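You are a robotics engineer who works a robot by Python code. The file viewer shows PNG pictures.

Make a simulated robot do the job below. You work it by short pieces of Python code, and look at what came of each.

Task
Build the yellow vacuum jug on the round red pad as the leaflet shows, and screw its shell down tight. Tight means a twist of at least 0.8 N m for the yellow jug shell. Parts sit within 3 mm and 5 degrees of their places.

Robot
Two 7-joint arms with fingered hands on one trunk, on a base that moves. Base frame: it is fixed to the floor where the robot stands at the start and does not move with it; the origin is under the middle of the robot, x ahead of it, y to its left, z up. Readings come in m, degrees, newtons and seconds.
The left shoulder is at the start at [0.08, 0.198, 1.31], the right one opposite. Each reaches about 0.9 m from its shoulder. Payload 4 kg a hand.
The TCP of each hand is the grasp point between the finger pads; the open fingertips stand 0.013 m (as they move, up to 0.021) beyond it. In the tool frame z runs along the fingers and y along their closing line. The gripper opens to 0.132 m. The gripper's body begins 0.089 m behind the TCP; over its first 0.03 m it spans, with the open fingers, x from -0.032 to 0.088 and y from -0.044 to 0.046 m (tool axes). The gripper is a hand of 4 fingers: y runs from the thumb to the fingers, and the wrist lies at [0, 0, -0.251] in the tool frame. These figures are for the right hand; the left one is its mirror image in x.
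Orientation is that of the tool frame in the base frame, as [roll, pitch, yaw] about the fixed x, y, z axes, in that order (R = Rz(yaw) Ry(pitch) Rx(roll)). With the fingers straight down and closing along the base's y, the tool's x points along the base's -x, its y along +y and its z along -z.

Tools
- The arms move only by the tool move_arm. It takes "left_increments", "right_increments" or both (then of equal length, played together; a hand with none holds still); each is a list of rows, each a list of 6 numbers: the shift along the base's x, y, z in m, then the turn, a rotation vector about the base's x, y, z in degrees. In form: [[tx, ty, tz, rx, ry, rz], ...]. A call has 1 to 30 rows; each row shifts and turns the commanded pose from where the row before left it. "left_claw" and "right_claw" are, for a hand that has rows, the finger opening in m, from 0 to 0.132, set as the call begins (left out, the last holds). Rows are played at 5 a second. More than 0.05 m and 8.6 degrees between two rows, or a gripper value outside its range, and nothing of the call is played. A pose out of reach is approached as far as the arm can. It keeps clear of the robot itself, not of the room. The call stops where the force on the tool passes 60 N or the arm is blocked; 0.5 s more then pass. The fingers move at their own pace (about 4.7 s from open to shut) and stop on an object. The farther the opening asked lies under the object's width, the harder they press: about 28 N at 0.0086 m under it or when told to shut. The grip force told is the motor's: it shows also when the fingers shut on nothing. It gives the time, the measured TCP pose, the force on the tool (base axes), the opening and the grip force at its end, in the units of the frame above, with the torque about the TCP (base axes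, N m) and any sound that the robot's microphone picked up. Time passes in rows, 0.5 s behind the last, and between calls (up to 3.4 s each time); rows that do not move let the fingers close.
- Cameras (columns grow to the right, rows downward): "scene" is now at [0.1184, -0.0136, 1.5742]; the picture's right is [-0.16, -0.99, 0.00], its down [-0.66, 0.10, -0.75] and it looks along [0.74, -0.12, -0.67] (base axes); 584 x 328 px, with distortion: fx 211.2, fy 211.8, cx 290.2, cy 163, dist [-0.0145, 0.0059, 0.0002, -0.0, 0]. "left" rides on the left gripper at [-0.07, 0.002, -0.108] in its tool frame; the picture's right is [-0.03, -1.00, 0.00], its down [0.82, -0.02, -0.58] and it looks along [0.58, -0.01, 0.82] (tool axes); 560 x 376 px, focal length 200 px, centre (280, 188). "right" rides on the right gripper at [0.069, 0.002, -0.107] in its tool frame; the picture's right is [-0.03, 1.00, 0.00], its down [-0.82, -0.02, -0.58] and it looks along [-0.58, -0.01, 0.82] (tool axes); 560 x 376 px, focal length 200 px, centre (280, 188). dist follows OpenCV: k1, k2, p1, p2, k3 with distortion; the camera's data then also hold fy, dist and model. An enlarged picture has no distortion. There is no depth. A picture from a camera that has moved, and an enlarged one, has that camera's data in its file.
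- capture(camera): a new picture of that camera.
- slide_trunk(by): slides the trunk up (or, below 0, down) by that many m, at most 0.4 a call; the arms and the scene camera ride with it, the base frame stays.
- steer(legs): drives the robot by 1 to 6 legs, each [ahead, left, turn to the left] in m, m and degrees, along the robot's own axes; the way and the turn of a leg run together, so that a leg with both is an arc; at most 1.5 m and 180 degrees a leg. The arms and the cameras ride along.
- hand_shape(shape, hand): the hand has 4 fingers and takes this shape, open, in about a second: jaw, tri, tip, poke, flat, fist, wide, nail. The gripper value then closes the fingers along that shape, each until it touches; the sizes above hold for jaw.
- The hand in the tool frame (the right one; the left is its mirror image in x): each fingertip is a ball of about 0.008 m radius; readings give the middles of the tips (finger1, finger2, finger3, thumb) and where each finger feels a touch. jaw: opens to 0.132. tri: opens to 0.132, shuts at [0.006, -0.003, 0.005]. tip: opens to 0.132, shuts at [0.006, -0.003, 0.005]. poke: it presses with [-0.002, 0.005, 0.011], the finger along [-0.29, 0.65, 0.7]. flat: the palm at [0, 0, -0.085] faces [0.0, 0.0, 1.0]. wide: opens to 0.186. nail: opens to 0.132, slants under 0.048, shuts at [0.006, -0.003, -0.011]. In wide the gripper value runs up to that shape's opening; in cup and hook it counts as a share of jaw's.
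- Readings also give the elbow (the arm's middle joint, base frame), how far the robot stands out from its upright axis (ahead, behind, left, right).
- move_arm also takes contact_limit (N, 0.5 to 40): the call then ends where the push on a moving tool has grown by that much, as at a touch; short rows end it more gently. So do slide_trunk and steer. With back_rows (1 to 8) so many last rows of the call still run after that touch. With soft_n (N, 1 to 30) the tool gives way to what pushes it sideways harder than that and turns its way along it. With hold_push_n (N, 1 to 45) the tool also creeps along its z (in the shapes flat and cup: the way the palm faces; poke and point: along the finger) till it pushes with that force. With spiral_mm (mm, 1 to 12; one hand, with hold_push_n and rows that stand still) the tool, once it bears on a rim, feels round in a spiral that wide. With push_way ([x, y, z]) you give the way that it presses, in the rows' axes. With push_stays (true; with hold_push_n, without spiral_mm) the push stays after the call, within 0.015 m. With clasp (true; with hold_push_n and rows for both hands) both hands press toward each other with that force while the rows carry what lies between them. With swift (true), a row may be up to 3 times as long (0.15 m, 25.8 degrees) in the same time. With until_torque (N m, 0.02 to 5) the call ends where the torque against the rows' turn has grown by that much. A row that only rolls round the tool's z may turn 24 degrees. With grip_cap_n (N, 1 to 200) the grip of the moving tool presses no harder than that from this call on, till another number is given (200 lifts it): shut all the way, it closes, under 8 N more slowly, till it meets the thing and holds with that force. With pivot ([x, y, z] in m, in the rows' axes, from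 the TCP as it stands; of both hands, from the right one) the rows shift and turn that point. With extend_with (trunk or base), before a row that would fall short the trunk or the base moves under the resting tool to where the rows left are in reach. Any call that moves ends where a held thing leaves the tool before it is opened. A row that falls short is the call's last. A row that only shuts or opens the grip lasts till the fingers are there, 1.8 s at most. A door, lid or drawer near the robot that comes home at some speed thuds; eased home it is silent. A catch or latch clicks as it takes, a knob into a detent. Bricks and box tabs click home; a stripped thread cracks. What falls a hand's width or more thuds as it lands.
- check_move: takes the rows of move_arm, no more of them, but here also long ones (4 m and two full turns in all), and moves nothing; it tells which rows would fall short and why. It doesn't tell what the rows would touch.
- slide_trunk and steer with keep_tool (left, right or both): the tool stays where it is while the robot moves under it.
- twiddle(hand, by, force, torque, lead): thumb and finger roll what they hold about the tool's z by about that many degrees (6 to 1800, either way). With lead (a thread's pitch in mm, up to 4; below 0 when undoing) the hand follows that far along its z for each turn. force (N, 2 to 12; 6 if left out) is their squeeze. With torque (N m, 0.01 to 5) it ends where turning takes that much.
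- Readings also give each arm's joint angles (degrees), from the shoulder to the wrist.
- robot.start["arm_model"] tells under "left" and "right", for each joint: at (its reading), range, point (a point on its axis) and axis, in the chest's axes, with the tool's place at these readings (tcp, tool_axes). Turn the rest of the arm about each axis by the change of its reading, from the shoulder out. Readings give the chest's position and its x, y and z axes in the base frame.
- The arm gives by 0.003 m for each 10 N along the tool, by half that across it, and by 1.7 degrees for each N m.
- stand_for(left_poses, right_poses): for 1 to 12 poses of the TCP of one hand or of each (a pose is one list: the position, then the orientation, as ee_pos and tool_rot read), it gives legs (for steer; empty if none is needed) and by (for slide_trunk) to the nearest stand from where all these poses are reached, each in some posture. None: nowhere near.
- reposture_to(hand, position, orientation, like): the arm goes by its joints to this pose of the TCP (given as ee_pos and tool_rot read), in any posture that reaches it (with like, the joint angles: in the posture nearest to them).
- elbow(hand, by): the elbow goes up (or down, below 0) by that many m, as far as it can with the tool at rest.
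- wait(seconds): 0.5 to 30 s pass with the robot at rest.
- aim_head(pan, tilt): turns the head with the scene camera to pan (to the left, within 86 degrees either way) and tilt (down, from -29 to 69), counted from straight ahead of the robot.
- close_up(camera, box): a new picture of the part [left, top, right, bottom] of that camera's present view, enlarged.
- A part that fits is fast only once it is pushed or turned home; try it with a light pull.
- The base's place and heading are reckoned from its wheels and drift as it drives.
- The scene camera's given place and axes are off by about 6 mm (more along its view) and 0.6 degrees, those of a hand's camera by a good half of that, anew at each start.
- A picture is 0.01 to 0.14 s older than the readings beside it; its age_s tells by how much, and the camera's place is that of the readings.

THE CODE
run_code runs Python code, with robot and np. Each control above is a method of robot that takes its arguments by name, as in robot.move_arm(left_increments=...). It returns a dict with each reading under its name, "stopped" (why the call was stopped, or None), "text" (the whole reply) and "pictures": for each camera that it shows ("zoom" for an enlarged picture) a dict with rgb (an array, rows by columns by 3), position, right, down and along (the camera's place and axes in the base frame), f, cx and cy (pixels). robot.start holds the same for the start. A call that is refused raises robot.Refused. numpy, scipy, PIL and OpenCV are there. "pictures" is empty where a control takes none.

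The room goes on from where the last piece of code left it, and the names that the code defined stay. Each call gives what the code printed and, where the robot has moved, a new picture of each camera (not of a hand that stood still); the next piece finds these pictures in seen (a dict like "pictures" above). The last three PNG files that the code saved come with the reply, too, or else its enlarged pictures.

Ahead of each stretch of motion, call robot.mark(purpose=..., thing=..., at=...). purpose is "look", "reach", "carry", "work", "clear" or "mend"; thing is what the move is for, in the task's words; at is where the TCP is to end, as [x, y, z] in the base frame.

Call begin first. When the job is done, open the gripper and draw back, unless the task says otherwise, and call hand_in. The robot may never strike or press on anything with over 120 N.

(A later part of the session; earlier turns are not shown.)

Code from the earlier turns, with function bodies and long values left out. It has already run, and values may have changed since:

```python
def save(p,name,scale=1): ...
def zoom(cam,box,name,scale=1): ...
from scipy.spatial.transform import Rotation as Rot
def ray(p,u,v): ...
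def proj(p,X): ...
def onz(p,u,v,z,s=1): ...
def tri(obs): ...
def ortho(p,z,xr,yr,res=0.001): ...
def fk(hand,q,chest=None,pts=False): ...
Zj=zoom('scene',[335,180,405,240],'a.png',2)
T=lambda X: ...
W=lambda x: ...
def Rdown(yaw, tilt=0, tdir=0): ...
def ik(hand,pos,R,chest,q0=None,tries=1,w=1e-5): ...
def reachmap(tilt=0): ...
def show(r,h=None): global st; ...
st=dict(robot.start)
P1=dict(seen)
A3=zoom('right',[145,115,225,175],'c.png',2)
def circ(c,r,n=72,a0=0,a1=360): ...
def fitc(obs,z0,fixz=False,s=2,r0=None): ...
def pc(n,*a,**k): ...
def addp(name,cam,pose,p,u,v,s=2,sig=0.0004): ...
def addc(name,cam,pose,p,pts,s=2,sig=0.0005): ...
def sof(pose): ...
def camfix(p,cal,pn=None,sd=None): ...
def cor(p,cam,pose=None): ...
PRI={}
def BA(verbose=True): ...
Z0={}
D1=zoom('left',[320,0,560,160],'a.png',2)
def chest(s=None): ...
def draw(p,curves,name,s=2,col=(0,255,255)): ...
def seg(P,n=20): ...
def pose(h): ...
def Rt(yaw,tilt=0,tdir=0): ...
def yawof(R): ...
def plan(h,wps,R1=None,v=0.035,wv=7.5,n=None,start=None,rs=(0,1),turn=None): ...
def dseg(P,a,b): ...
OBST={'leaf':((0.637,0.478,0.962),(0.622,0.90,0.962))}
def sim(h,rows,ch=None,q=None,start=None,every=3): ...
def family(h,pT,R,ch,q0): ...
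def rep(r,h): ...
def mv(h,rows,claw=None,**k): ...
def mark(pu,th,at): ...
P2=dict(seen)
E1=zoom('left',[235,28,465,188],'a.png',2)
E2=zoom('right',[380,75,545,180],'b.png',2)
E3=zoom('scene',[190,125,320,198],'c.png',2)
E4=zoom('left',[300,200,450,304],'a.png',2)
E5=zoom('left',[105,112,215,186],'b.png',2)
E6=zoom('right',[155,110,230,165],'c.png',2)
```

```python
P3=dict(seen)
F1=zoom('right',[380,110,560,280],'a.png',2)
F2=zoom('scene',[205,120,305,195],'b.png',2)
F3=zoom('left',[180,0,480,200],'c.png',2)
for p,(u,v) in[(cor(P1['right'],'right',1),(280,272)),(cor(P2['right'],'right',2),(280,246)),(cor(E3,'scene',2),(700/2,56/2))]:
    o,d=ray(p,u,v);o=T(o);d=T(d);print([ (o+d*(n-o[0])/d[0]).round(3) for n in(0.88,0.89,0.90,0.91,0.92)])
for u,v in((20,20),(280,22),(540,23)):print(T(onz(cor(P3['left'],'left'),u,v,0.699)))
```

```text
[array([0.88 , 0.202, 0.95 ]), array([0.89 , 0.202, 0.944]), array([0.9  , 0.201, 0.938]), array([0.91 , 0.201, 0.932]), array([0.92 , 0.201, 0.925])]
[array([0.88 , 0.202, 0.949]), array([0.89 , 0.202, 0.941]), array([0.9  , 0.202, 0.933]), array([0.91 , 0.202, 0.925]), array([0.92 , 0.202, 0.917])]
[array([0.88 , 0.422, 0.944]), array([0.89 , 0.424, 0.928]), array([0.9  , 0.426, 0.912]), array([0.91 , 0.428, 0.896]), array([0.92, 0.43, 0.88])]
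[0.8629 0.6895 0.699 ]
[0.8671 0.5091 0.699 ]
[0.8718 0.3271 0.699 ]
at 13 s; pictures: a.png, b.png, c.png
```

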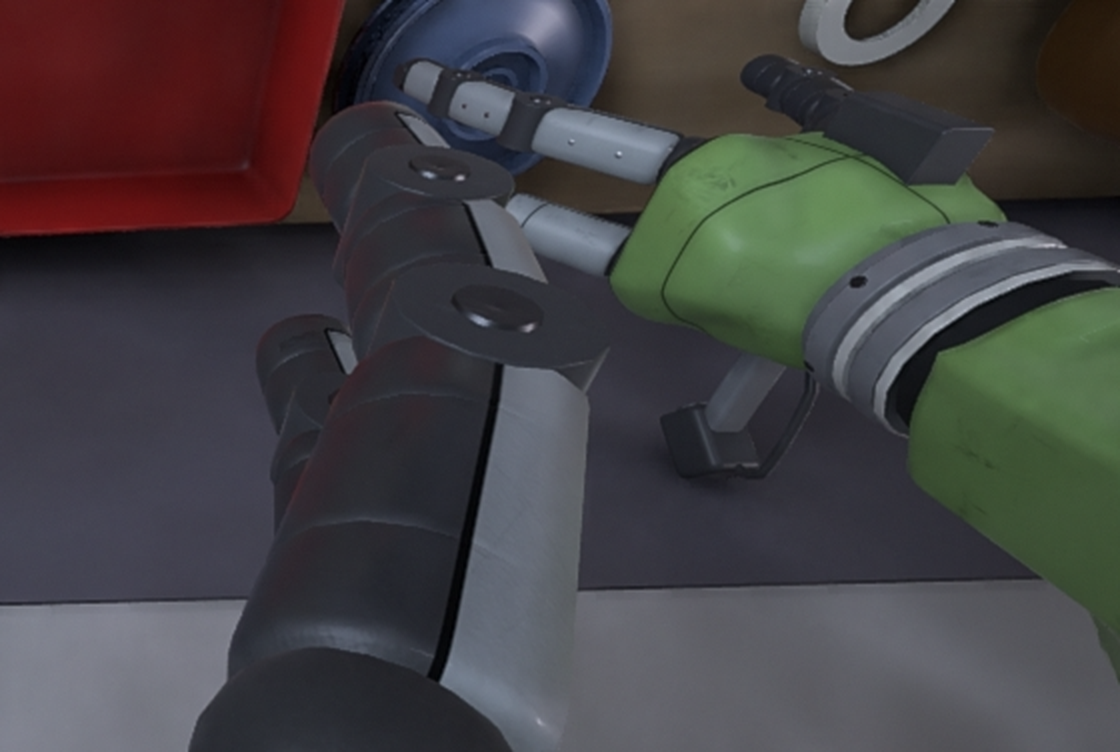

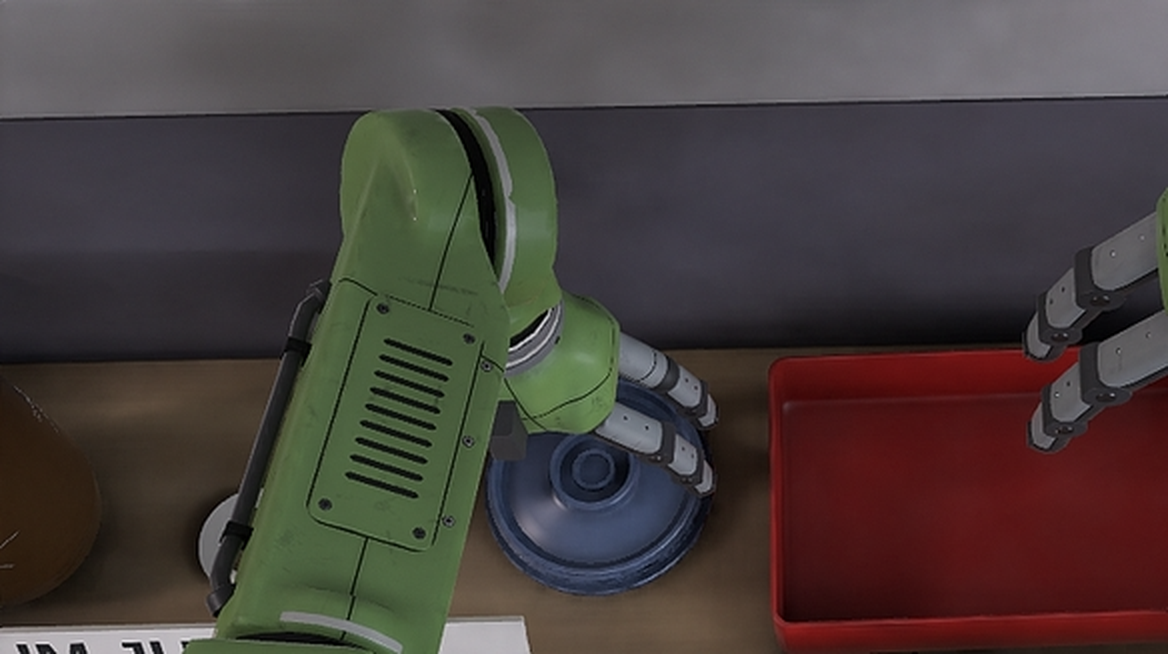

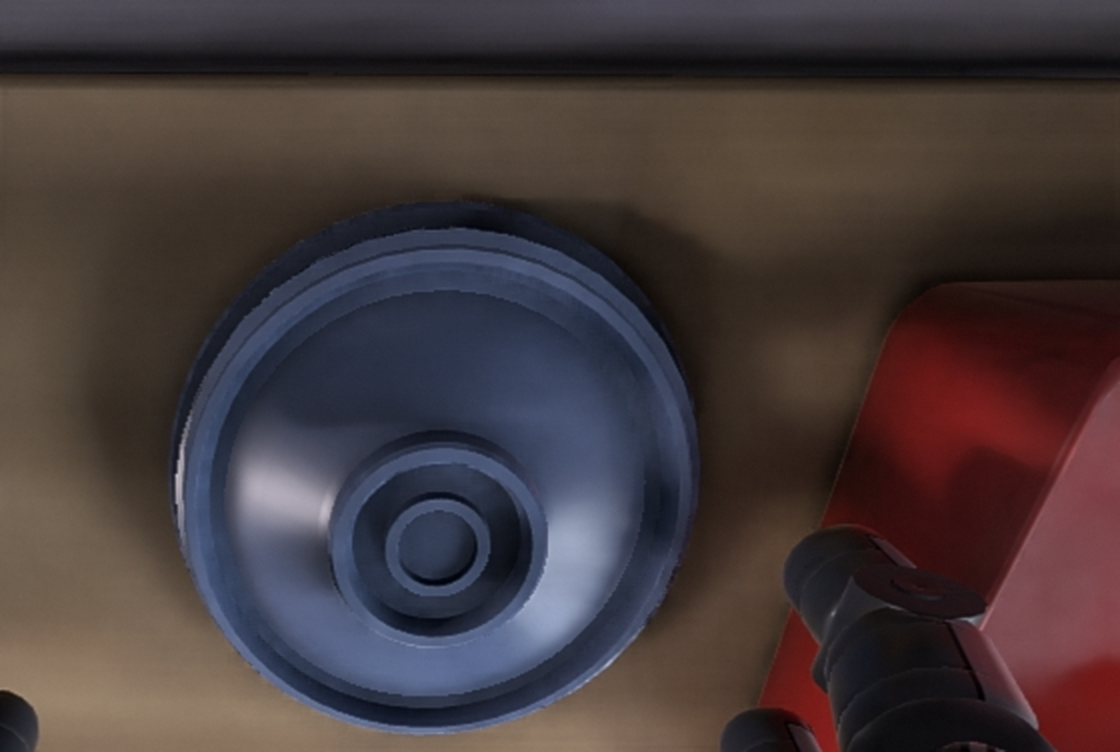

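```python
wall=lambda l:0.872-0.025*(l-0.51)
def handpts(h,p,R,w=0.132):
    sx=1 if h=='right' else -1;y=w/2+0.016
    Q=[(sx*0.09,a,z) for a in(-0.02,0.02) for z in(-0.095,-0.13)]+[(a,b,z) for a in(-0.03,0.03) for b in(-y,y) for z in(0.013,-0.03)]+[(a,b,-0.11) for a in(-0.04,0.04) for b in(-0.05,0.05)]+[(0.055*np.cos(a),0.055*np.sin(a),-0.251) for a in np.linspace(0,6.28,12)]
    return T(np.array(Q)@R.T+p)
def clear(h,rows,w=0.132,start=None):
    p,R=start or pose(h);a=[];b=[]
    for r in rows:
        p=p+r[:3];R=Rot.from_rotvec(np.radians(r[3:])).as_matrix()@R;Q=handpts(h,p,R,w)
        a.append((wall(Q[:,1])-Q[:,0]).min());b.append(min(dseg(Q,*OBST['leaf']),dseg(Q,(0.67,0.55,0.70),(0.62,0.55,0.93)),dseg(Q,(0.637,0.477,0.963),(0.48,0.473,0.70))))
    print('wall',np.round(a,3));print('leaflet',np.round(b,3))
print(T(onz(cor(F3,'left'),438,547,0.7262,2)))
p,R=pose('left');az=-R[:,2]
rows=[]
for d,a in[((-0.012,-0.002,0.002),1),((-0.014,-0.003,0.003),6),((-0.008,-0.002,0.001),8.4)]: rows.append(np.r_[W(d),az*a])
for a in(16,23,23,23,23,22,12): rows.append(np.r_[0,0,0,az*a])
rows=np.array(rows);s=(p+rows[:,:3].sum(0),Rot.from_rotvec(np.radians(rows[:,3:].sum(0))).as_matrix()@R)
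rows=np.r_[rows,plan('left',[(0.775,0.497,0.770),(0.7863,0.4947,0.755)],Rt(178),v=0.02,wv=8.4,start=s)]
clear('left',rows);q,s=sim('left',rows)
sim('left',plan('left',[(0.7863,0.4947,0.712)],start=s),q=q,start=s)
print(robot.check_move(left_increments=rows.tolist())['text'])
```

```text
[0.7866 0.4927 0.7262]
wall [0.011 0.024 0.031 0.035 0.039 0.036 0.037 0.037 0.05  0.062 0.058 0.048 0.035 0.031]
leaflet [0.09  0.068 0.048 0.026 0.026 0.02  0.034 0.052 0.033 0.04  0.045 0.055 0.063 0.067]
0 [0.772 0.507 0.774] 0.0 [  -5.  -15.   38.   55.  152.   93. -113.] {'leaf': (np.float64(0.091), np.float64(0.134))}
3 [0.75  0.502 0.778] 0.0 [ -6. -19.  38.  61. 151.  95. -82.] {'leaf': (np.float64(0.087), np.float64(0.112))}
6 [0.75  0.502 0.778] 0.0 [ -6. -17.  33.  65. 151.  96. -14.] {'leaf': (np.float64(0.085), np.float64(0.112))}
9 [0.75  0.502 0.778] 0.0 [ -6. -16.  29.  68. 150.  97.  43.] {'leaf': (np.float64(0.084), np.float64(0.112))}
12 [0.783 0.495 0.761] 0.0 [ -7.  -6.  24.  60. 152.  93.  63.] {'leaf': (np.float64(0.081), np.float64(0.146))}
13 [0.786 0.495 0.755] 0.0 [ -7.  -4.  23.  58. 153.  91.  67.] {'leaf': (np.float64(0.079), np.float64(0.15))}
0 [0.786 0.495 0.734] 0.0 [ -7.  -1.  19.  54. 155.  86.  69.] {'leaf': (np.float64(0.068), np.float64(0.15))}
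1 [0.786 0.495 0.712] 0.0 [ -7.   3.  15.  50. 157.  80.  71.] {'leaf': (np.float64(0.058), np.float64(0.15))}
every row is in reach
left fingertips at the last pose, as now bent (base frame): [[0.868, -0.099, 0.751], [0.896, -0.121, 0.751], [0.986, -0.003, 0.751], [0.957, 0.019, 0.75]]
at 13 s; pictures: scene
```

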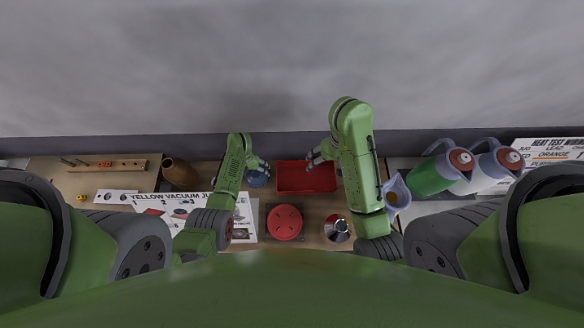

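```python
p,R=pose('left');az=-R[:,2]
rows=[]
for d,a in[((-0.010,-0.002,0.003),1),((-0.011,-0.003,0.004),6),((-0.006,-0.002,0.002),8.4)]: rows.append(np.r_[W(d),az*a])
for a in(16,23,23,23,23,22,12): rows.append(np.r_[0,0,0,az*a])
rows=np.array(rows);s=(p+rows[:,:3].sum(0),Rot.from_rotvec(np.radians(rows[:,3:].sum(0))).as_matrix()@R)
rows=np.r_[rows,plan('left',[(0.778,0.496,0.770),(0.7866,0.4935,0.752)],Rt(179),v=0.016,wv=8.4,start=s)]
clear('left',rows)
mark('mend','jug base',(0.7866,0.4935,0.752))
mv('left',rows)
G1=zoom('left',[150,50,410,225],'a.png',2)
G2=zoom('right',[380,60,560,200],'b.png',2)
```

```text
wall [0.009 0.019 0.024 0.028 0.032 0.029 0.03  0.03  0.043 0.055 0.052 0.043 0.033 0.031]
leaflet [0.092 0.073 0.055 0.033 0.03  0.027 0.036 0.059 0.04  0.046 0.051 0.059 0.065 0.067]
>> left joints allow a turn about the tool's z of: [240.0, -100.0]
>> stops so far: 1, the hardest at 95 N
left t 16.1 stop None pos [0.7844 0.4933 0.7524] fk [0.7858 0.4938 0.752 ] yaw 179.2 z [ 0.0017 -0.0035 -1.    ] 
  F [-0.5 -0.5 -0.3] M [0.011 0.02  0.02 ] w 0.132 grip 0.1 q [-6.6, -3.2, 20.8, 58.7, 153.3, 90.7, 68.2] chest [0.3476 0.3323 1.4276] leaf 0.076
at 16 s; pictures: scene, left, a.png, b.png
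```

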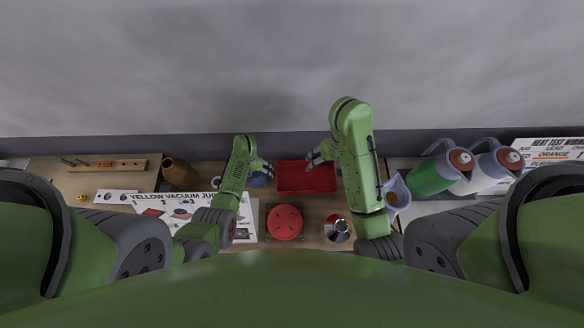

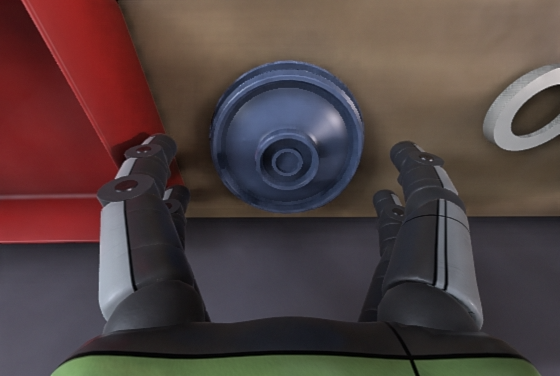

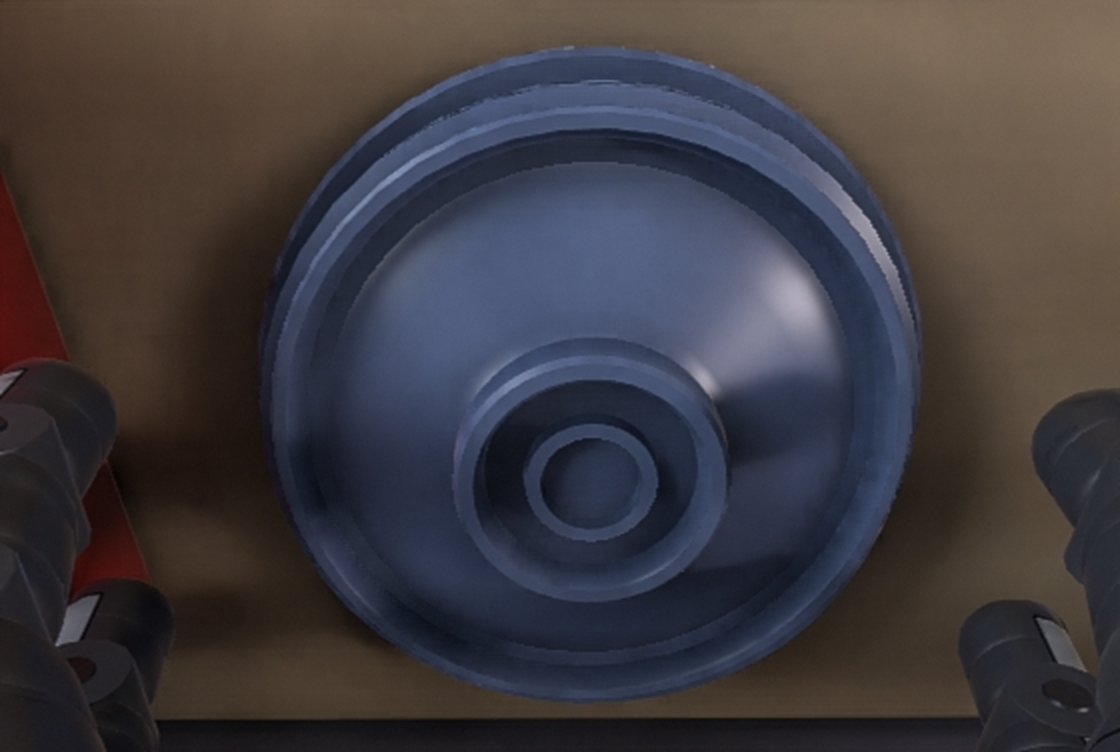

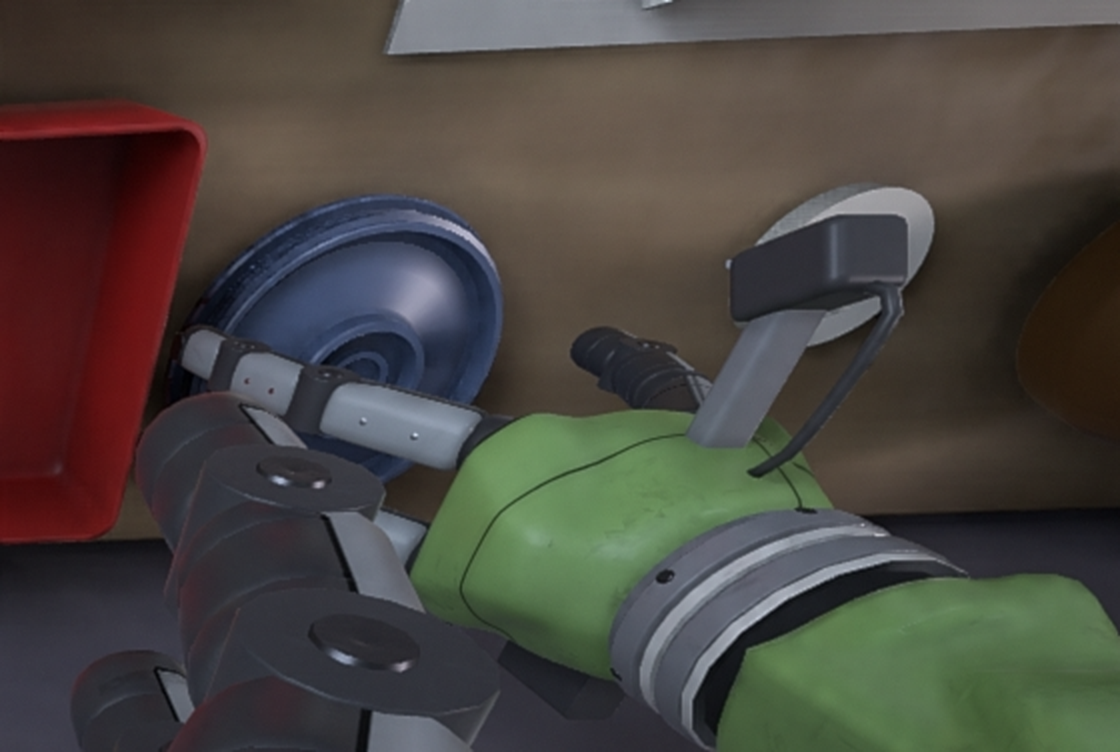

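```python
G3=zoom('left',[430,58,560,158],'a.png',2)
addp('bossc2','left',3,F3,438,547);addp('bossc2','left',4,G1,591,483)
addc('base2.boss','left',3,F3,[(440,447),(548,548),(440,647),(333,545)])
addc('base2.bossin','left',3,F3,[(440,463),(531,548),(440,634),(351,548)])
addc('base2.boss','left',4,G1,[(595,362),(729,480),(590,601),(457,483)])
addc('base2.bossin','left',4,G1,[(595,380),(711,480),(590,586),(473,483)])
addc('base2.rim','left',4,G1,[(600,112),(590,702),(285,430),(902,430),(380,195),(810,195)],sig=0.001)
addc('base2.fl','left',4,G1,[(600,53),(259,370),(921,350),(380,130),(800,122)],sig=0.001)
addp('standc','right',4,G2,390,55)
BA(['base2','bossc2','pad','ring','cush','stand'])
```

```text
left [-0.0027 -0.0014  0.002 ] [ 0.1784  0.245  -0.1061] 0.0002 +- [0.0006 0.0014 0.0019]
right [ 0.0015  0.0031 -0.0077] [ 0.0405  0.1709 -0.0338] -0.0018 +- [0.0012 0.0016 0.0022]
scene [-0.0003  0.0026  0.0022] [-0.4472  0.2396  0.5227] 0.0005 +- [0.0023 0.0031 0.0037]
standc [0.678  0.4789 0.7018] +- [0.0006 0.0006 0.0026]
('sd', 0) [0.0034 0.0032 0.0166]
pad [0.5696 0.359 ] +- [0.0009 0.0008]
pad.in [0.721  0.0642] +- [0.0027 0.0003]
ring [0.7521 0.6804] +- [0.0007 0.0008]
ring.out [0.7084 0.0299] +- [0.0026 0.0001]
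ring.in [0.7085 0.019 ] +- [0.0026 0.0001]
ring.bot [0.6986 0.0297] +- [0.0027 0.0004]
base2 [0.7875 0.4966] +- [0.0005 0.0005]
base2.boss [0.729  0.0231] +- [0.0025 0.0001]
bossc2 [0.7877 0.4968 0.7253] +- [0.0005 0.0005 0.0025]
base2.fl [0.705  0.0635] +- [0.0026 0.0003]
base2.rim [0.7185 0.0562] +- [0.0025 0.0003]
cush [0.8069 0.0077] +- [0.0013 0.0019]
cush.out [0.7163 0.0452] +- [0.003  0.0003]
cush.in [0.7103 0.0313] +- [0.003  0.0002]
base2.bossin [0.7285 0.02  ] +- [0.0025 0.0002]
rms 0.56 bad []
at 16 s; pictures: a.png
```

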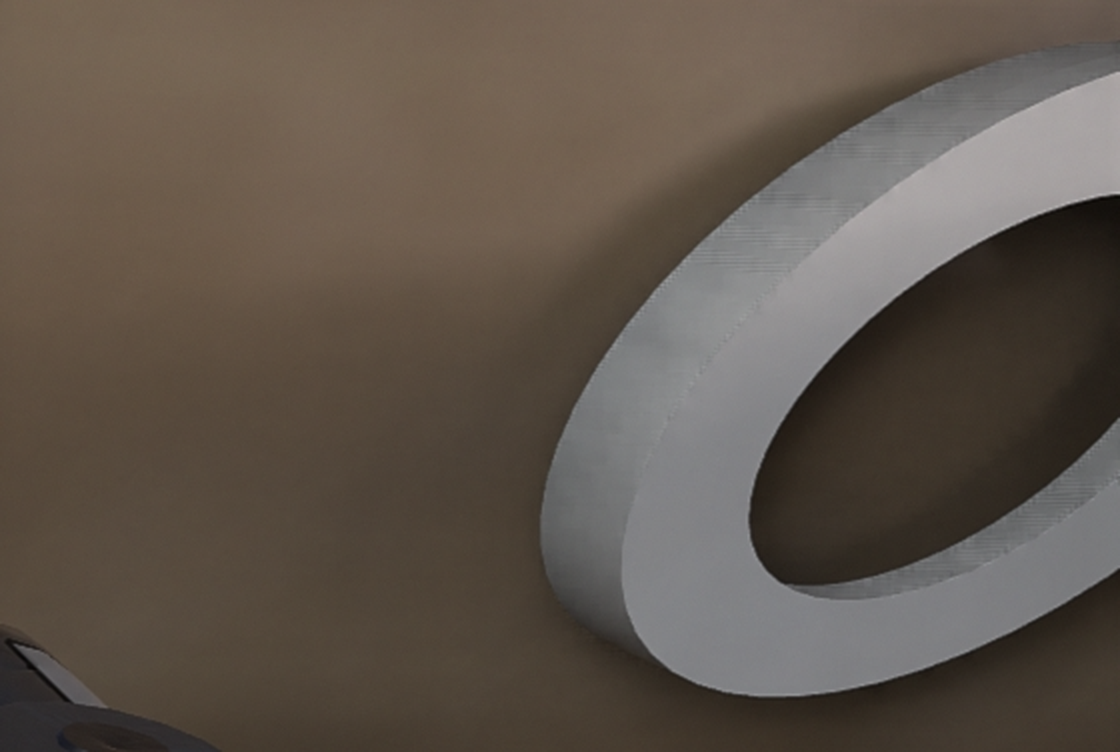

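```python
def pose(h):
    p=np.array(st[h+'_ee_pos']);R=Rot.from_euler('xyz',st[h+'_tool_rot'],degrees=True).as_matrix()
    t,_=fk(h,st[h+'_joint angles'],chest());return 0.6*p+0.4*t,R
addc('ring.out','left',4,G3,[(622,570),(775,697),(1000,635),(1110,76),(900,180),(700,365),(660,660)])
addc('ring.in','left',4,G3,[(749,520),(845,600),(1100,197),(900,283),(1050,531),(790,410)])
addc('ring.bot','left',4,G3,[(541,530),(620,338),(750,200),(900,101),(1050,47)])
mark('reach','jug base',(0.7876,0.4967,0.718))
mv('left',plan('left',[(0.7876,0.4967,0.74),(0.7876,0.4967,0.720)],Rt(179),v=0.015))
if st['stopped'] is None: mv('left',[[0,0,-0.0015,0,0,0]]*10,contact_limit=3)
```

```text
>> left joints allow a turn about the tool's z of: [240.0, -100.0]
>> stops so far: 1, the hardest at 95 N
left t 17.2 stop None pos [0.7883 0.4966 0.7185] fk [0.7889 0.4965 0.7189] yaw 178.7 z [-0.0018 -0.0035 -1.    ] 
  F [ 0.2  0.2 -0.3] M [-0.001  0.036  0.   ] w 0.132 grip 0.1 q [-6.1, 2.8, 15.1, 51.6, 156.6, 82.3, 70.3] chest [0.348  0.3323 1.4275] leaf 0.062
>> left_touch: [-, -, [0.018, -0.0739, 0.0133], [-0.0174, -0.074, 0.0133]]
>> left joints allow a turn about the tool's z of: [240.0, -100.0]
>> stops so far: 1, the hardest at 95 N
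>> stopped in row 8 (left hand): the force on the tool changed by as much as was asked; the commanded pose now lies on the row's line, as far along as the tool got
left t 19.4 stop stopped in row 8 (left hand): the force on the tool changed by as much as was asked; the commanded pose now lies on the row's line, as far along as the tool got pos [0.7886 0.496  0.7123] fk [0.789  0.4957 0.7123] yaw 178.7 z [-0.     -0.0017 -1.    ] 
  F [-0.  -0.5  1.3] M [0.074 0.016 0.03 ] w 0.1321 grip 0.1 q [-6.3, 4.0, 13.8, 50.3, 157.2, 80.4, 71.2] chest [0.3478 0.3324 1.4275] leaf 0.059
at 19 s; pictures: scene, left
```

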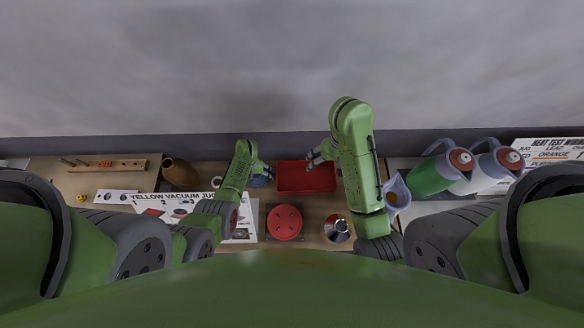

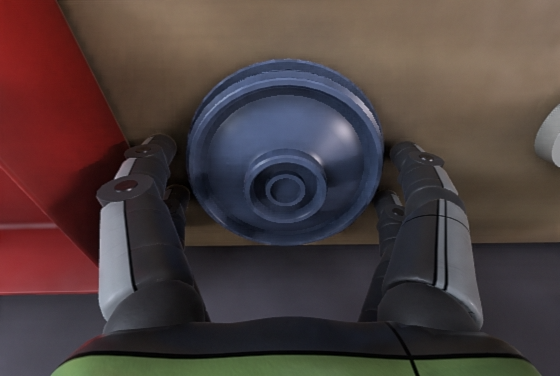

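```python
PRI[('ring.bot',0)]=(0.699,0.0006)
mv('left',[np.r_[W([-0.0007,0.0005,0.004]),0,0,0],[0,0,0.003,0,0,0]],claw=0.123)
ft=np.array(st['left_fingertips']);print(ft)
dz=0.714+ft[:,2].mean()-pose('left')[0][2];print(dz)
mv('left',[[0,0,dz if abs(dz)>0.0008 else 0,0,0,0]]+[[0]*6]*3,claw=0.10,grip_cap_n=20)
print(st['left_fingertips'])
H1=zoom('left',[130,50,440,260],'a.png',2)
```

```text
>> left_touch: [[-0.0179, 0.0602, 0.0142], [0.0176, 0.0589, 0.0142], [0.0189, -0.0618, 0.0145], -]
>> left joints allow a turn about the tool's z of: [240.0, -100.0]
>> stops so far: 1, the hardest at 95 N
left t 20.2 stop None pos [0.7872 0.4975 0.7209] fk [0.7864 0.4971 0.721 ] yaw 178.7 z [ 0.0017 -0.0035 -1.    ] 
  F [0.2 0.5 2.4] M [ 0.036 -0.085  0.   ] w 0.1249 grip 4.7 q [-6.1, 2.5, 15.1, 52.0, 156.6, 82.3, 70.2] chest [0.3459 0.3326 1.4292] leaf 0.062
[[-0.0185  0.0638  0.0081]
 [ 0.0181  0.0635  0.0069]
 [ 0.0176 -0.0639  0.0076]
 [-0.0195 -0.0655  0.0076]]
0.0006758293644004709
>> left_mean force: [0.05, 0.14, 2.1]
>> left_touch: [[-0.0182, 0.0562, 0.0067], [0.0182, 0.0554, 0.008], [0.0182, -0.0556, 0.008], [-0.0181, -0.0564, 0.0049]]
>> right_mean force: [-0.08, -0.22, 0.02]
>> left joints allow a turn about the tool's z of: [240.0, -100.0]
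>> stops so far: 1, the hardest at 95 N
left t 21.5 stop None pos [0.7875 0.4962 0.7192] fk [0.7871 0.496  0.7196] yaw 178.7 z [-0.0001 -0.0035 -1.    ] 
  F [0.1 0.6 1.7] M [ 0.039 -0.021 -0.06 ] w 0.1104 grip 14.4 q [-6.1, 2.5, 15.1, 51.9, 156.6, 82.2, 70.3] chest [0.3473 0.3315 1.4286] leaf 0.062
[[-0.0167, 0.06, 0.0068], [0.0183, 0.0611, 0.0073], [0.0174, -0.0602, 0.0067], [-0.0194, -0.0616, 0.006]]
at 21 s; pictures: scene, left, a.png
```

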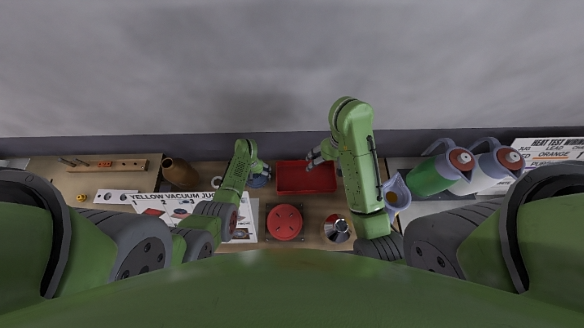

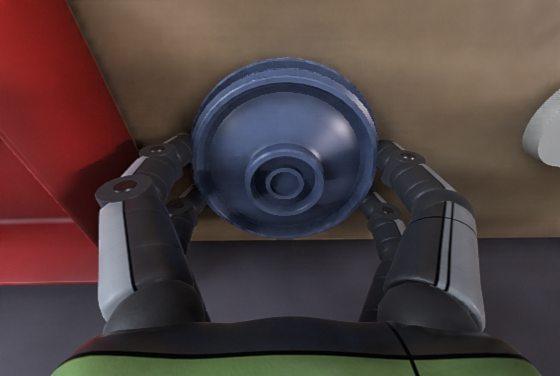

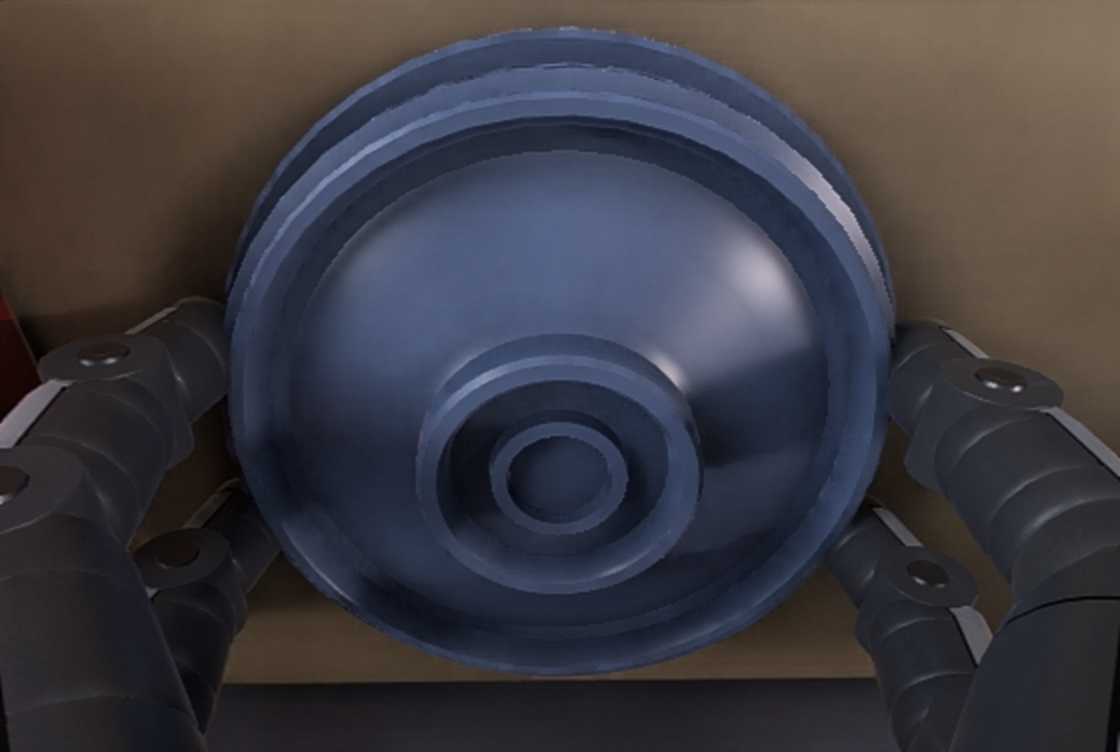

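```python
pick_base=pose('left')
J1=zoom('scene',[368,162,438,238],'a.png',2)
J2=zoom('right',[0,0,230,155],'b.png',2)
J3=zoom('scene',[315,205,365,245],'c.png',2)
```

```text
at 21 s; pictures: a.png, b.png, c.png
```

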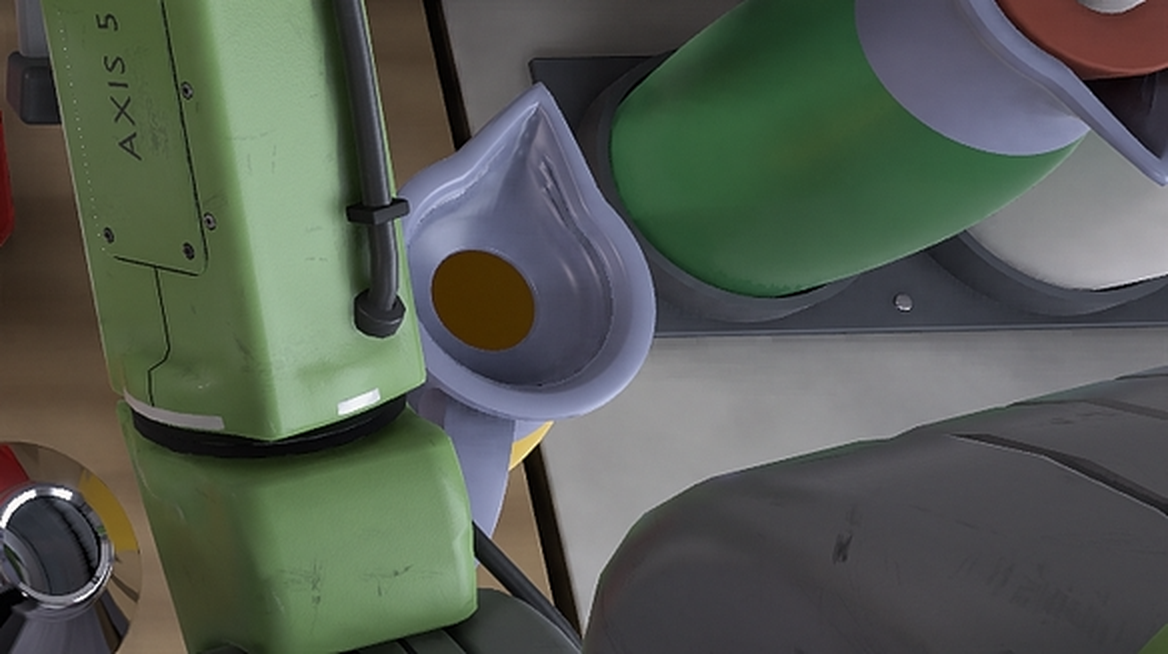

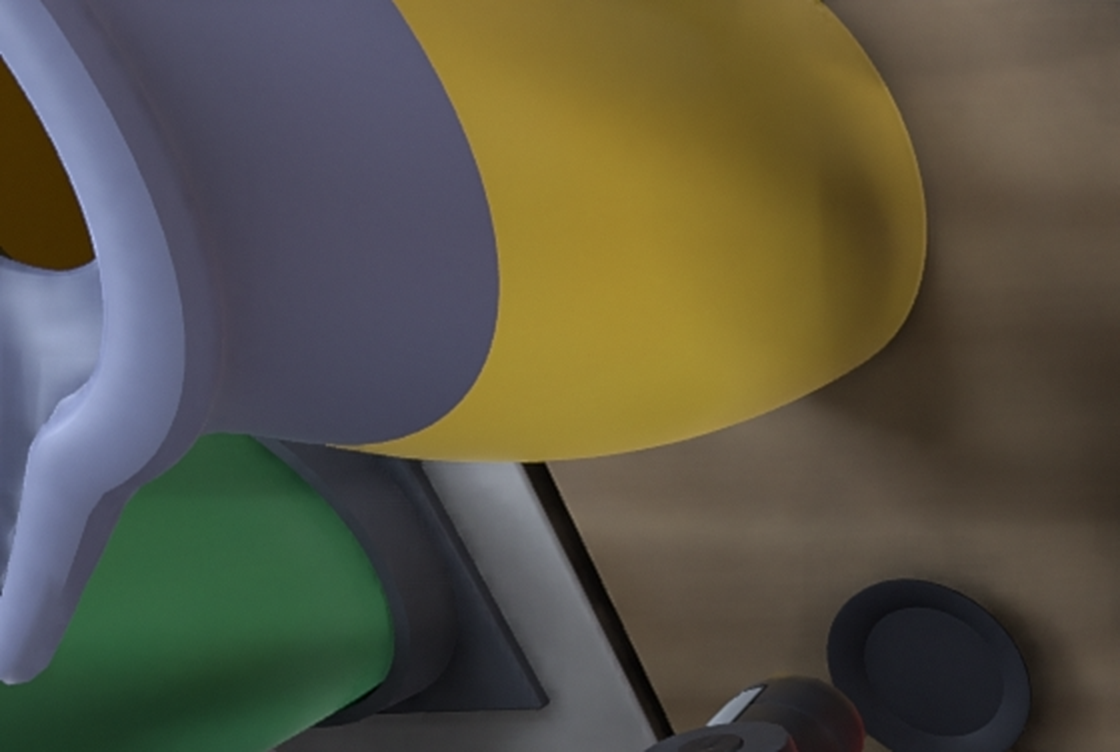

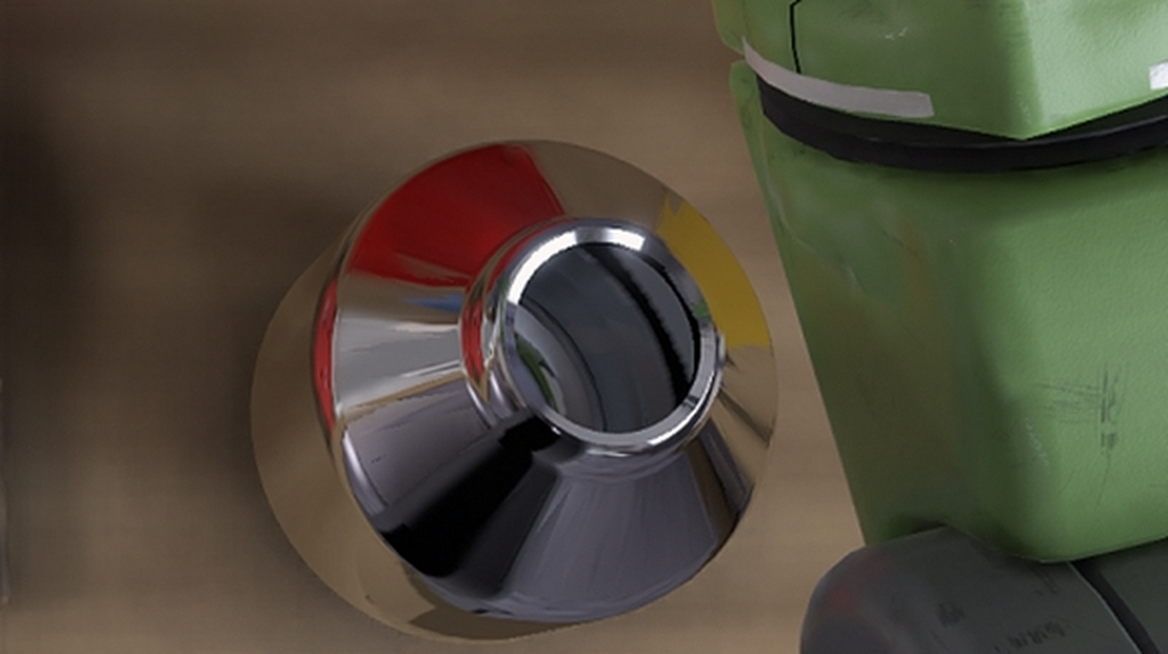

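```python
Z0.update({'shell.hole':0.96,'shell.seam':0.90,'spout':1.0,'shell.rim':0.99,'flask.in':0.92,'flask.top':0.92,'flask.sh':0.85})
addc('shell.hole','scene',0,Zj,[(615,313),(566,352),(700,385),(655,419),(675,333),(590,398)],sig=0.001)
addc('shell.hole','scene',5,J1,[(475,250),(431,295),(535,310),(490,350),(515,270),(447,330)],sig=0.001)
addc('shell.hole','right',5,J2,[(5,256),(60,270),(92,262)],sig=0.001)
addc('shell.seam','right',5,J2,[(393,2),(460,125),(499,280),(480,372),(420,430),(360,444)],sig=0.001)
addc('shell.seam','scene',0,Zj,[(439,400),(465,475),(560,553),(655,575),(740,550),(777,495)],sig=0.001)
addc('shell.bot','right',5,J2,[(824,2),(895,105),(927,230),(910,315),(875,355)],sig=0.001);PRI[('shell.bot',0)]=(0.6995,0.001)
addp('spout','scene',0,Zj,783,157,sig=0.002);addp('spout','scene',5,J1,541,84,sig=0.002);addp('spout','right',5,J2,10,683,sig=0.002)
addc('shell.rim','scene',0,Zj,[(479,285),(510,210),(590,179),(837,360),(800,440),(700,467),(580,432),(505,360)],sig=0.0015)
addc('shell.rim','scene',5,J1,[(656,305),(640,243),(620,390),(540,418),(460,398),(410,185)],sig=0.0015)
addc('shell.rim','right',5,J2,[(40,2),(140,170),(184,350),(165,440)],sig=0.0015)
addc('flask.in','scene',5,J3,[(600,243),(513,335),(700,345),(610,434),(668,272),(543,403)])
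addc('flask.top','scene',5,J3,[(600,224),(495,335),(720,345),(610,452)])
addc('flask.sh','scene',5,J3,[(530,139),(311,360),(778,390),(550,621),(700,212),(720,550)],sig=0.001)
addc('flask.bot','scene',5,J3,[(250,410),(280,300),(320,570),(480,640)],sig=0.001);PRI[('flask.bot',0)]=(0.712,0.005)
addc('cush.out','right',5,J2,[(905,579),(827,650),(1031,695),(990,612),(850,598)],sig=0.001)
addp('bossc2','left',5,H1,559,477,sig=0.001)
BA(['shell','spout','flask','cush','pad','base2','bossc2'])
```

```text
left [-0.0025 -0.0013  0.0023] [ 0.174   0.1522 -0.1484] 0.0002 +- [0.0005 0.0007 0.001 ]
right [ 0.0014  0.0026 -0.0071] [0.0314 0.2281 0.0328] -0.0025 +- [0.0011 0.0011 0.0016]
scene [0.0004 0.0007 0.0025] [-0.5758  0.1881  0.5755] 0.0005 +- [0.002  0.0023 0.0035]
('sd', 0) [0.0035 0.0033 0.0164]
pad [0.5694 0.3594] +- [0.0008 0.0007]
pad.in [0.7207 0.0642] +- [0.0013 0.0003]
base2 [0.7873 0.4968] +- [0.0004 0.0004]
base2.boss [0.7289 0.0231] +- [0.0008 0.0001]
bossc2 [0.7874 0.497  0.7252] +- [0.0005 0.0004 0.0009]
base2.fl [0.7048 0.0634] +- [0.0012 0.0003]
base2.rim [0.7184 0.0562] +- [0.001  0.0003]
cush [0.8065 0.0079] +- [0.0012 0.0017]
cush.out [0.7154 0.0452] +- [0.0017 0.0003]
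cush.in [0.7094 0.0313] +- [0.0018 0.0002]
base2.bossin [0.7283 0.0199] +- [0.001  0.0002]
shell [ 0.6225 -0.0153] +- [0.0014 0.0015]
shell.hole [0.9432 0.0205] +- [0.0016 0.0003]
shell.seam [0.9087 0.0538] +- [0.0019 0.0005]
shell.bot [0.6996 0.063 ] +- [0.001 0.001]
spout [ 0.7048 -0.0415  0.9715] +- [0.0019 0.0028 0.0029]
shell.rim [0.9713 0.0533] +- [0.0016 0.0004]
flask [0.5334 0.1532] +- [0.0013 0.0027]
flask.in [0.8856 0.0201] +- [0.0094 0.0003]
flask.top [0.8866 0.0241] +- [0.0094 0.0004]
flask.sh [0.8197 0.0544] +- [0.0104 0.0008]
flask.bot [0.7121 0.0545] +- [0.005  0.0016]
rms 0.54 bad []
at 21 s; pictures: none, as the robot has not moved
```

```python
def cloud():
    C={}
    C['leaf']=np.r_[seg(np.array([(0.637,0.477,0.963),(0.625,0.90,0.963)]),60),seg(np.array([(0.637,0.477,0.963),(0.48,0.473,0.70)]),40),seg(np.array([(0.67,0.55,0.70),(0.62,0.55,0.93)]),30),np.array([(0.48+0.157*t,l,0.70+0.263*t) for t in np.linspace(0,1,16) for l in np.linspace(0.477,0.9,22)])]
    C['tray']=seg(np.array([(0.693,0.391,0.76),(0.703,0.125,0.76),(0.85,0.13,0.76),(0.842,0.396,0.76),(0.693,0.391,0.76)]),40)
    C['vase']=np.concatenate([circ((0.765,0.83,z),r,30) for z,r in((0.7,0.05),(0.75,0.058),(0.8,0.058),(0.85,0.045),(0.9,0.025))])
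    if SH is not None: C['shell']=np.concatenate([circ((*SH,z),r,40) for z,r in((0.7,0.064),(0.75,0.066),(0.8,0.067),(0.83,0.066),(0.86,0.063),(0.91,0.054),(0.975,0.053))]+[seg(np.array([(0.665,0.01,0.975),(0.705,-0.0415,0.978),(0.645,-0.06,0.975)])),seg(np.array([(0.575,0,0.95),(0.52,0.015,0.91),(0.52,0.015,0.76)]))])
    if FLK is not None: C['flask']=np.concatenate([circ((FLK[0],FLK[1],FLK[2]+z),r,40) for z,r in((0.02,0.055),(0.07,0.055),(0.12,0.055),(0.15,0.04),(0.19,0.025))])
    return C
SH=(0.6225,-0.0153);FLK=(0.5334,0.1532,0.699)
from scipy.spatial.distance import cdist
def handcloud(h,p,R,w):
    sx=1 if h=='right' else -1;y=w/2+0.016;yk=max(y+0.004,0.07)
    Q=[(sx*0.09,a,z) for a in(-0.02,0,0.02) for z in(-0.095,-0.13)]
    for a in(-0.028,0.028):
        for s in(-1,1): Q+=list(seg(np.array([(a,s*y,0.014),(a,s*yk,-0.04),(a*1.3,s*0.048,-0.09),(a*1.3,s*0.04,-0.14)]),5))
    return T(np.array(Q)@R.T+p)
def sim(h,rows,w=0.132,ch=None,q=None,start=None,skip=()):
    p,R=start or pose(h);q=np.array(st[h+'_joint angles'] if q is None else q);ch=ch or chest();C=cloud();m={};TR=[]
    for i,r in enumerate(rows):
        p=p+r[:3];R=Rot.from_rotvec(np.radians(r[3:])).as_matrix()@R
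        e,q=ik(h,p,R,ch,q);P=T(fk(h,q,ch,True)[2]);Q=handcloud(h,p,R,w);A=seg(np.r_[P[2:7],[T(p-0.14*R[:,2])]]);TR.append((Q,A))
        d={'wall hand':(wall(Q[:,1])-Q[:,0]).min(),'wall arm':(wall(A[:,1])-A[:,0]).min()-0.05,'ik':-e}
        for k,c in C.items():
            if k not in skip: d[k+' hand']=cdist(Q,c).min();d[k+' arm']=cdist(A,c).min()-0.042
        for k,v in d.items():
            if k not in m or v<m[k][0]:m[k]=(round(float(v),3),i)
    print(h,len(rows),'rows; end',T(p),q.round(0),{k:v for k,v in m.items() if v[0]<0.06});sim.TR=TR
    return q,(p,R)
rl=plan('left',[(0.7873,0.494,0.775),(0.76,0.43,0.812),(0.67,0.365,0.808),(0.59,0.3594,0.79),(0.5694,0.3594,0.760)],Rt(179),v=0.03)
rr=plan('right',[(0.785,0.10,0.99),(0.8065,0.025,0.88),(0.8065,0.008,0.775)],Rt(-8),n=len(rl))
sim('left',rl);a=sim.TR;q,s=sim('right',rr);b=sim.TR
print('between',[round(cdist(np.r_[x[0],x[1]],np.r_[y[0],y[1]]).min(),2) for x,y in zip(a,b)])
sim('right',plan('right',[(0.8065,0.008,0.717)],start=s),0.104,q=q,start=s)
```

```text
left 17 rows; end [0.5694 0.3594 0.76  ] [-50. -29.  23.  84. 152.  93. 111.] {'wall hand': (0.046, 0), 'wall arm': (0.035, 2), 'ik': (-0.0, 16), 'leaf hand': (0.029, 16), 'leaf arm': (0.023, 0), 'tray hand': (0.016, 3)}
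right 17 rows; end [0.8065 0.008  0.775 ] [ 19.   4.  16.  60. 151.  96.  51.] {'wall hand': (0.034, 15), 'wall arm': (0.028, 13), 'ik': (-0.0, 16), 'tray hand': (0.035, 16), 'shell hand': (0.032, 16), 'shell arm': (0.041, 16)}
between [np.float64(0.22), np.float64(0.23), np.float64(0.24), np.float64(0.24), np.float64(0.23), np.float64(0.21), np.float64(0.2), np.float64(0.19), np.float64(0.18), np.float64(0.18), np.float64(0.19), np.float64(0.2), np.float64(0.22), np.float64(0.24), np.float64(0.25), np.float64(0.26), np.float64(0.26)]
right 2 rows; end [0.8065 0.008  0.717 ] [ 19.  14.   6.  47. 157.  79.  57.] {'wall hand': (0.034, 0), 'wall arm': (0.028, 0), 'ik': (-0.0, 1), 'tray hand': (0.045, 1), 'shell hand': (0.029, 1), 'shell arm': (0.018, 1)}
at 21 s; pictures: none, as the robot has not moved
```

```python
def mv2(rl,rr,lc=None,rc=None,**k):
    a=dict(left_increments=np.array(rl,float).tolist(),right_increments=np.array(rr,float).tolist())
    if lc is not None:a['left_claw']=lc
    if rc is not None:a['right_claw']=rc
    return rep(robot.move_arm(**a,**k),'both')
mark('carry','jug base',(0.5694,0.3594,0.74))
mv2(rl,rr,rc=0.106)
K1=zoom('left',[130,50,440,260],'a.png',2)
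K2=zoom('right',[190,70,370,190],'b.png',2)
K3=zoom('left',[100,0,460,242],'c.png',2)
```

```text
>> left_touch: [[-0.0185, 0.0558, 0.0073], [0.0174, 0.0548, 0.0088], [0.0179, -0.056, 0.007], [-0.0185, -0.056, 0.0042]]
>> left joints allow a turn about the tool's z of: [280.0, -60.0]
>> right joints allow a turn about the tool's z of: [120.0, -220.0]
>> stops so far: 1, the hardest at 95 N
left t 26.1 stop None pos [0.5694 0.3591 0.7619] fk [0.5696 0.3594 0.7618] yaw 179.3 z [ 0.0053  0.0052 -1.    ] 
  F [0.  1.4 0. ] M [ 0.006 -0.008 -0.03 ] w 0.109 grip 20.4 q [-50.7, -25.8, 16.0, 88.2, 151.6, 93.6, 111.3] chest [0.3472 0.3321 1.4326] leaf 0.143
right t 26.1 stop None pos [0.8065 0.0077 0.7742] fk [0.8062 0.0082 0.7745] yaw -8.2 z [ 0.002   0.0015 -1.    ] 
  F [-0.3  0.  -0.1] M [-0.061 -0.018  0.05 ] w 0.1062 grip 0.0 q [19.7, 1.3, 24.0, 52.0, 152.7, 92.2, 51.7] chest [0.3472 0.3321 1.4326] leaf 0.419
at 26 s; pictures: scene, right, left, a.png, b.png, c.png
```

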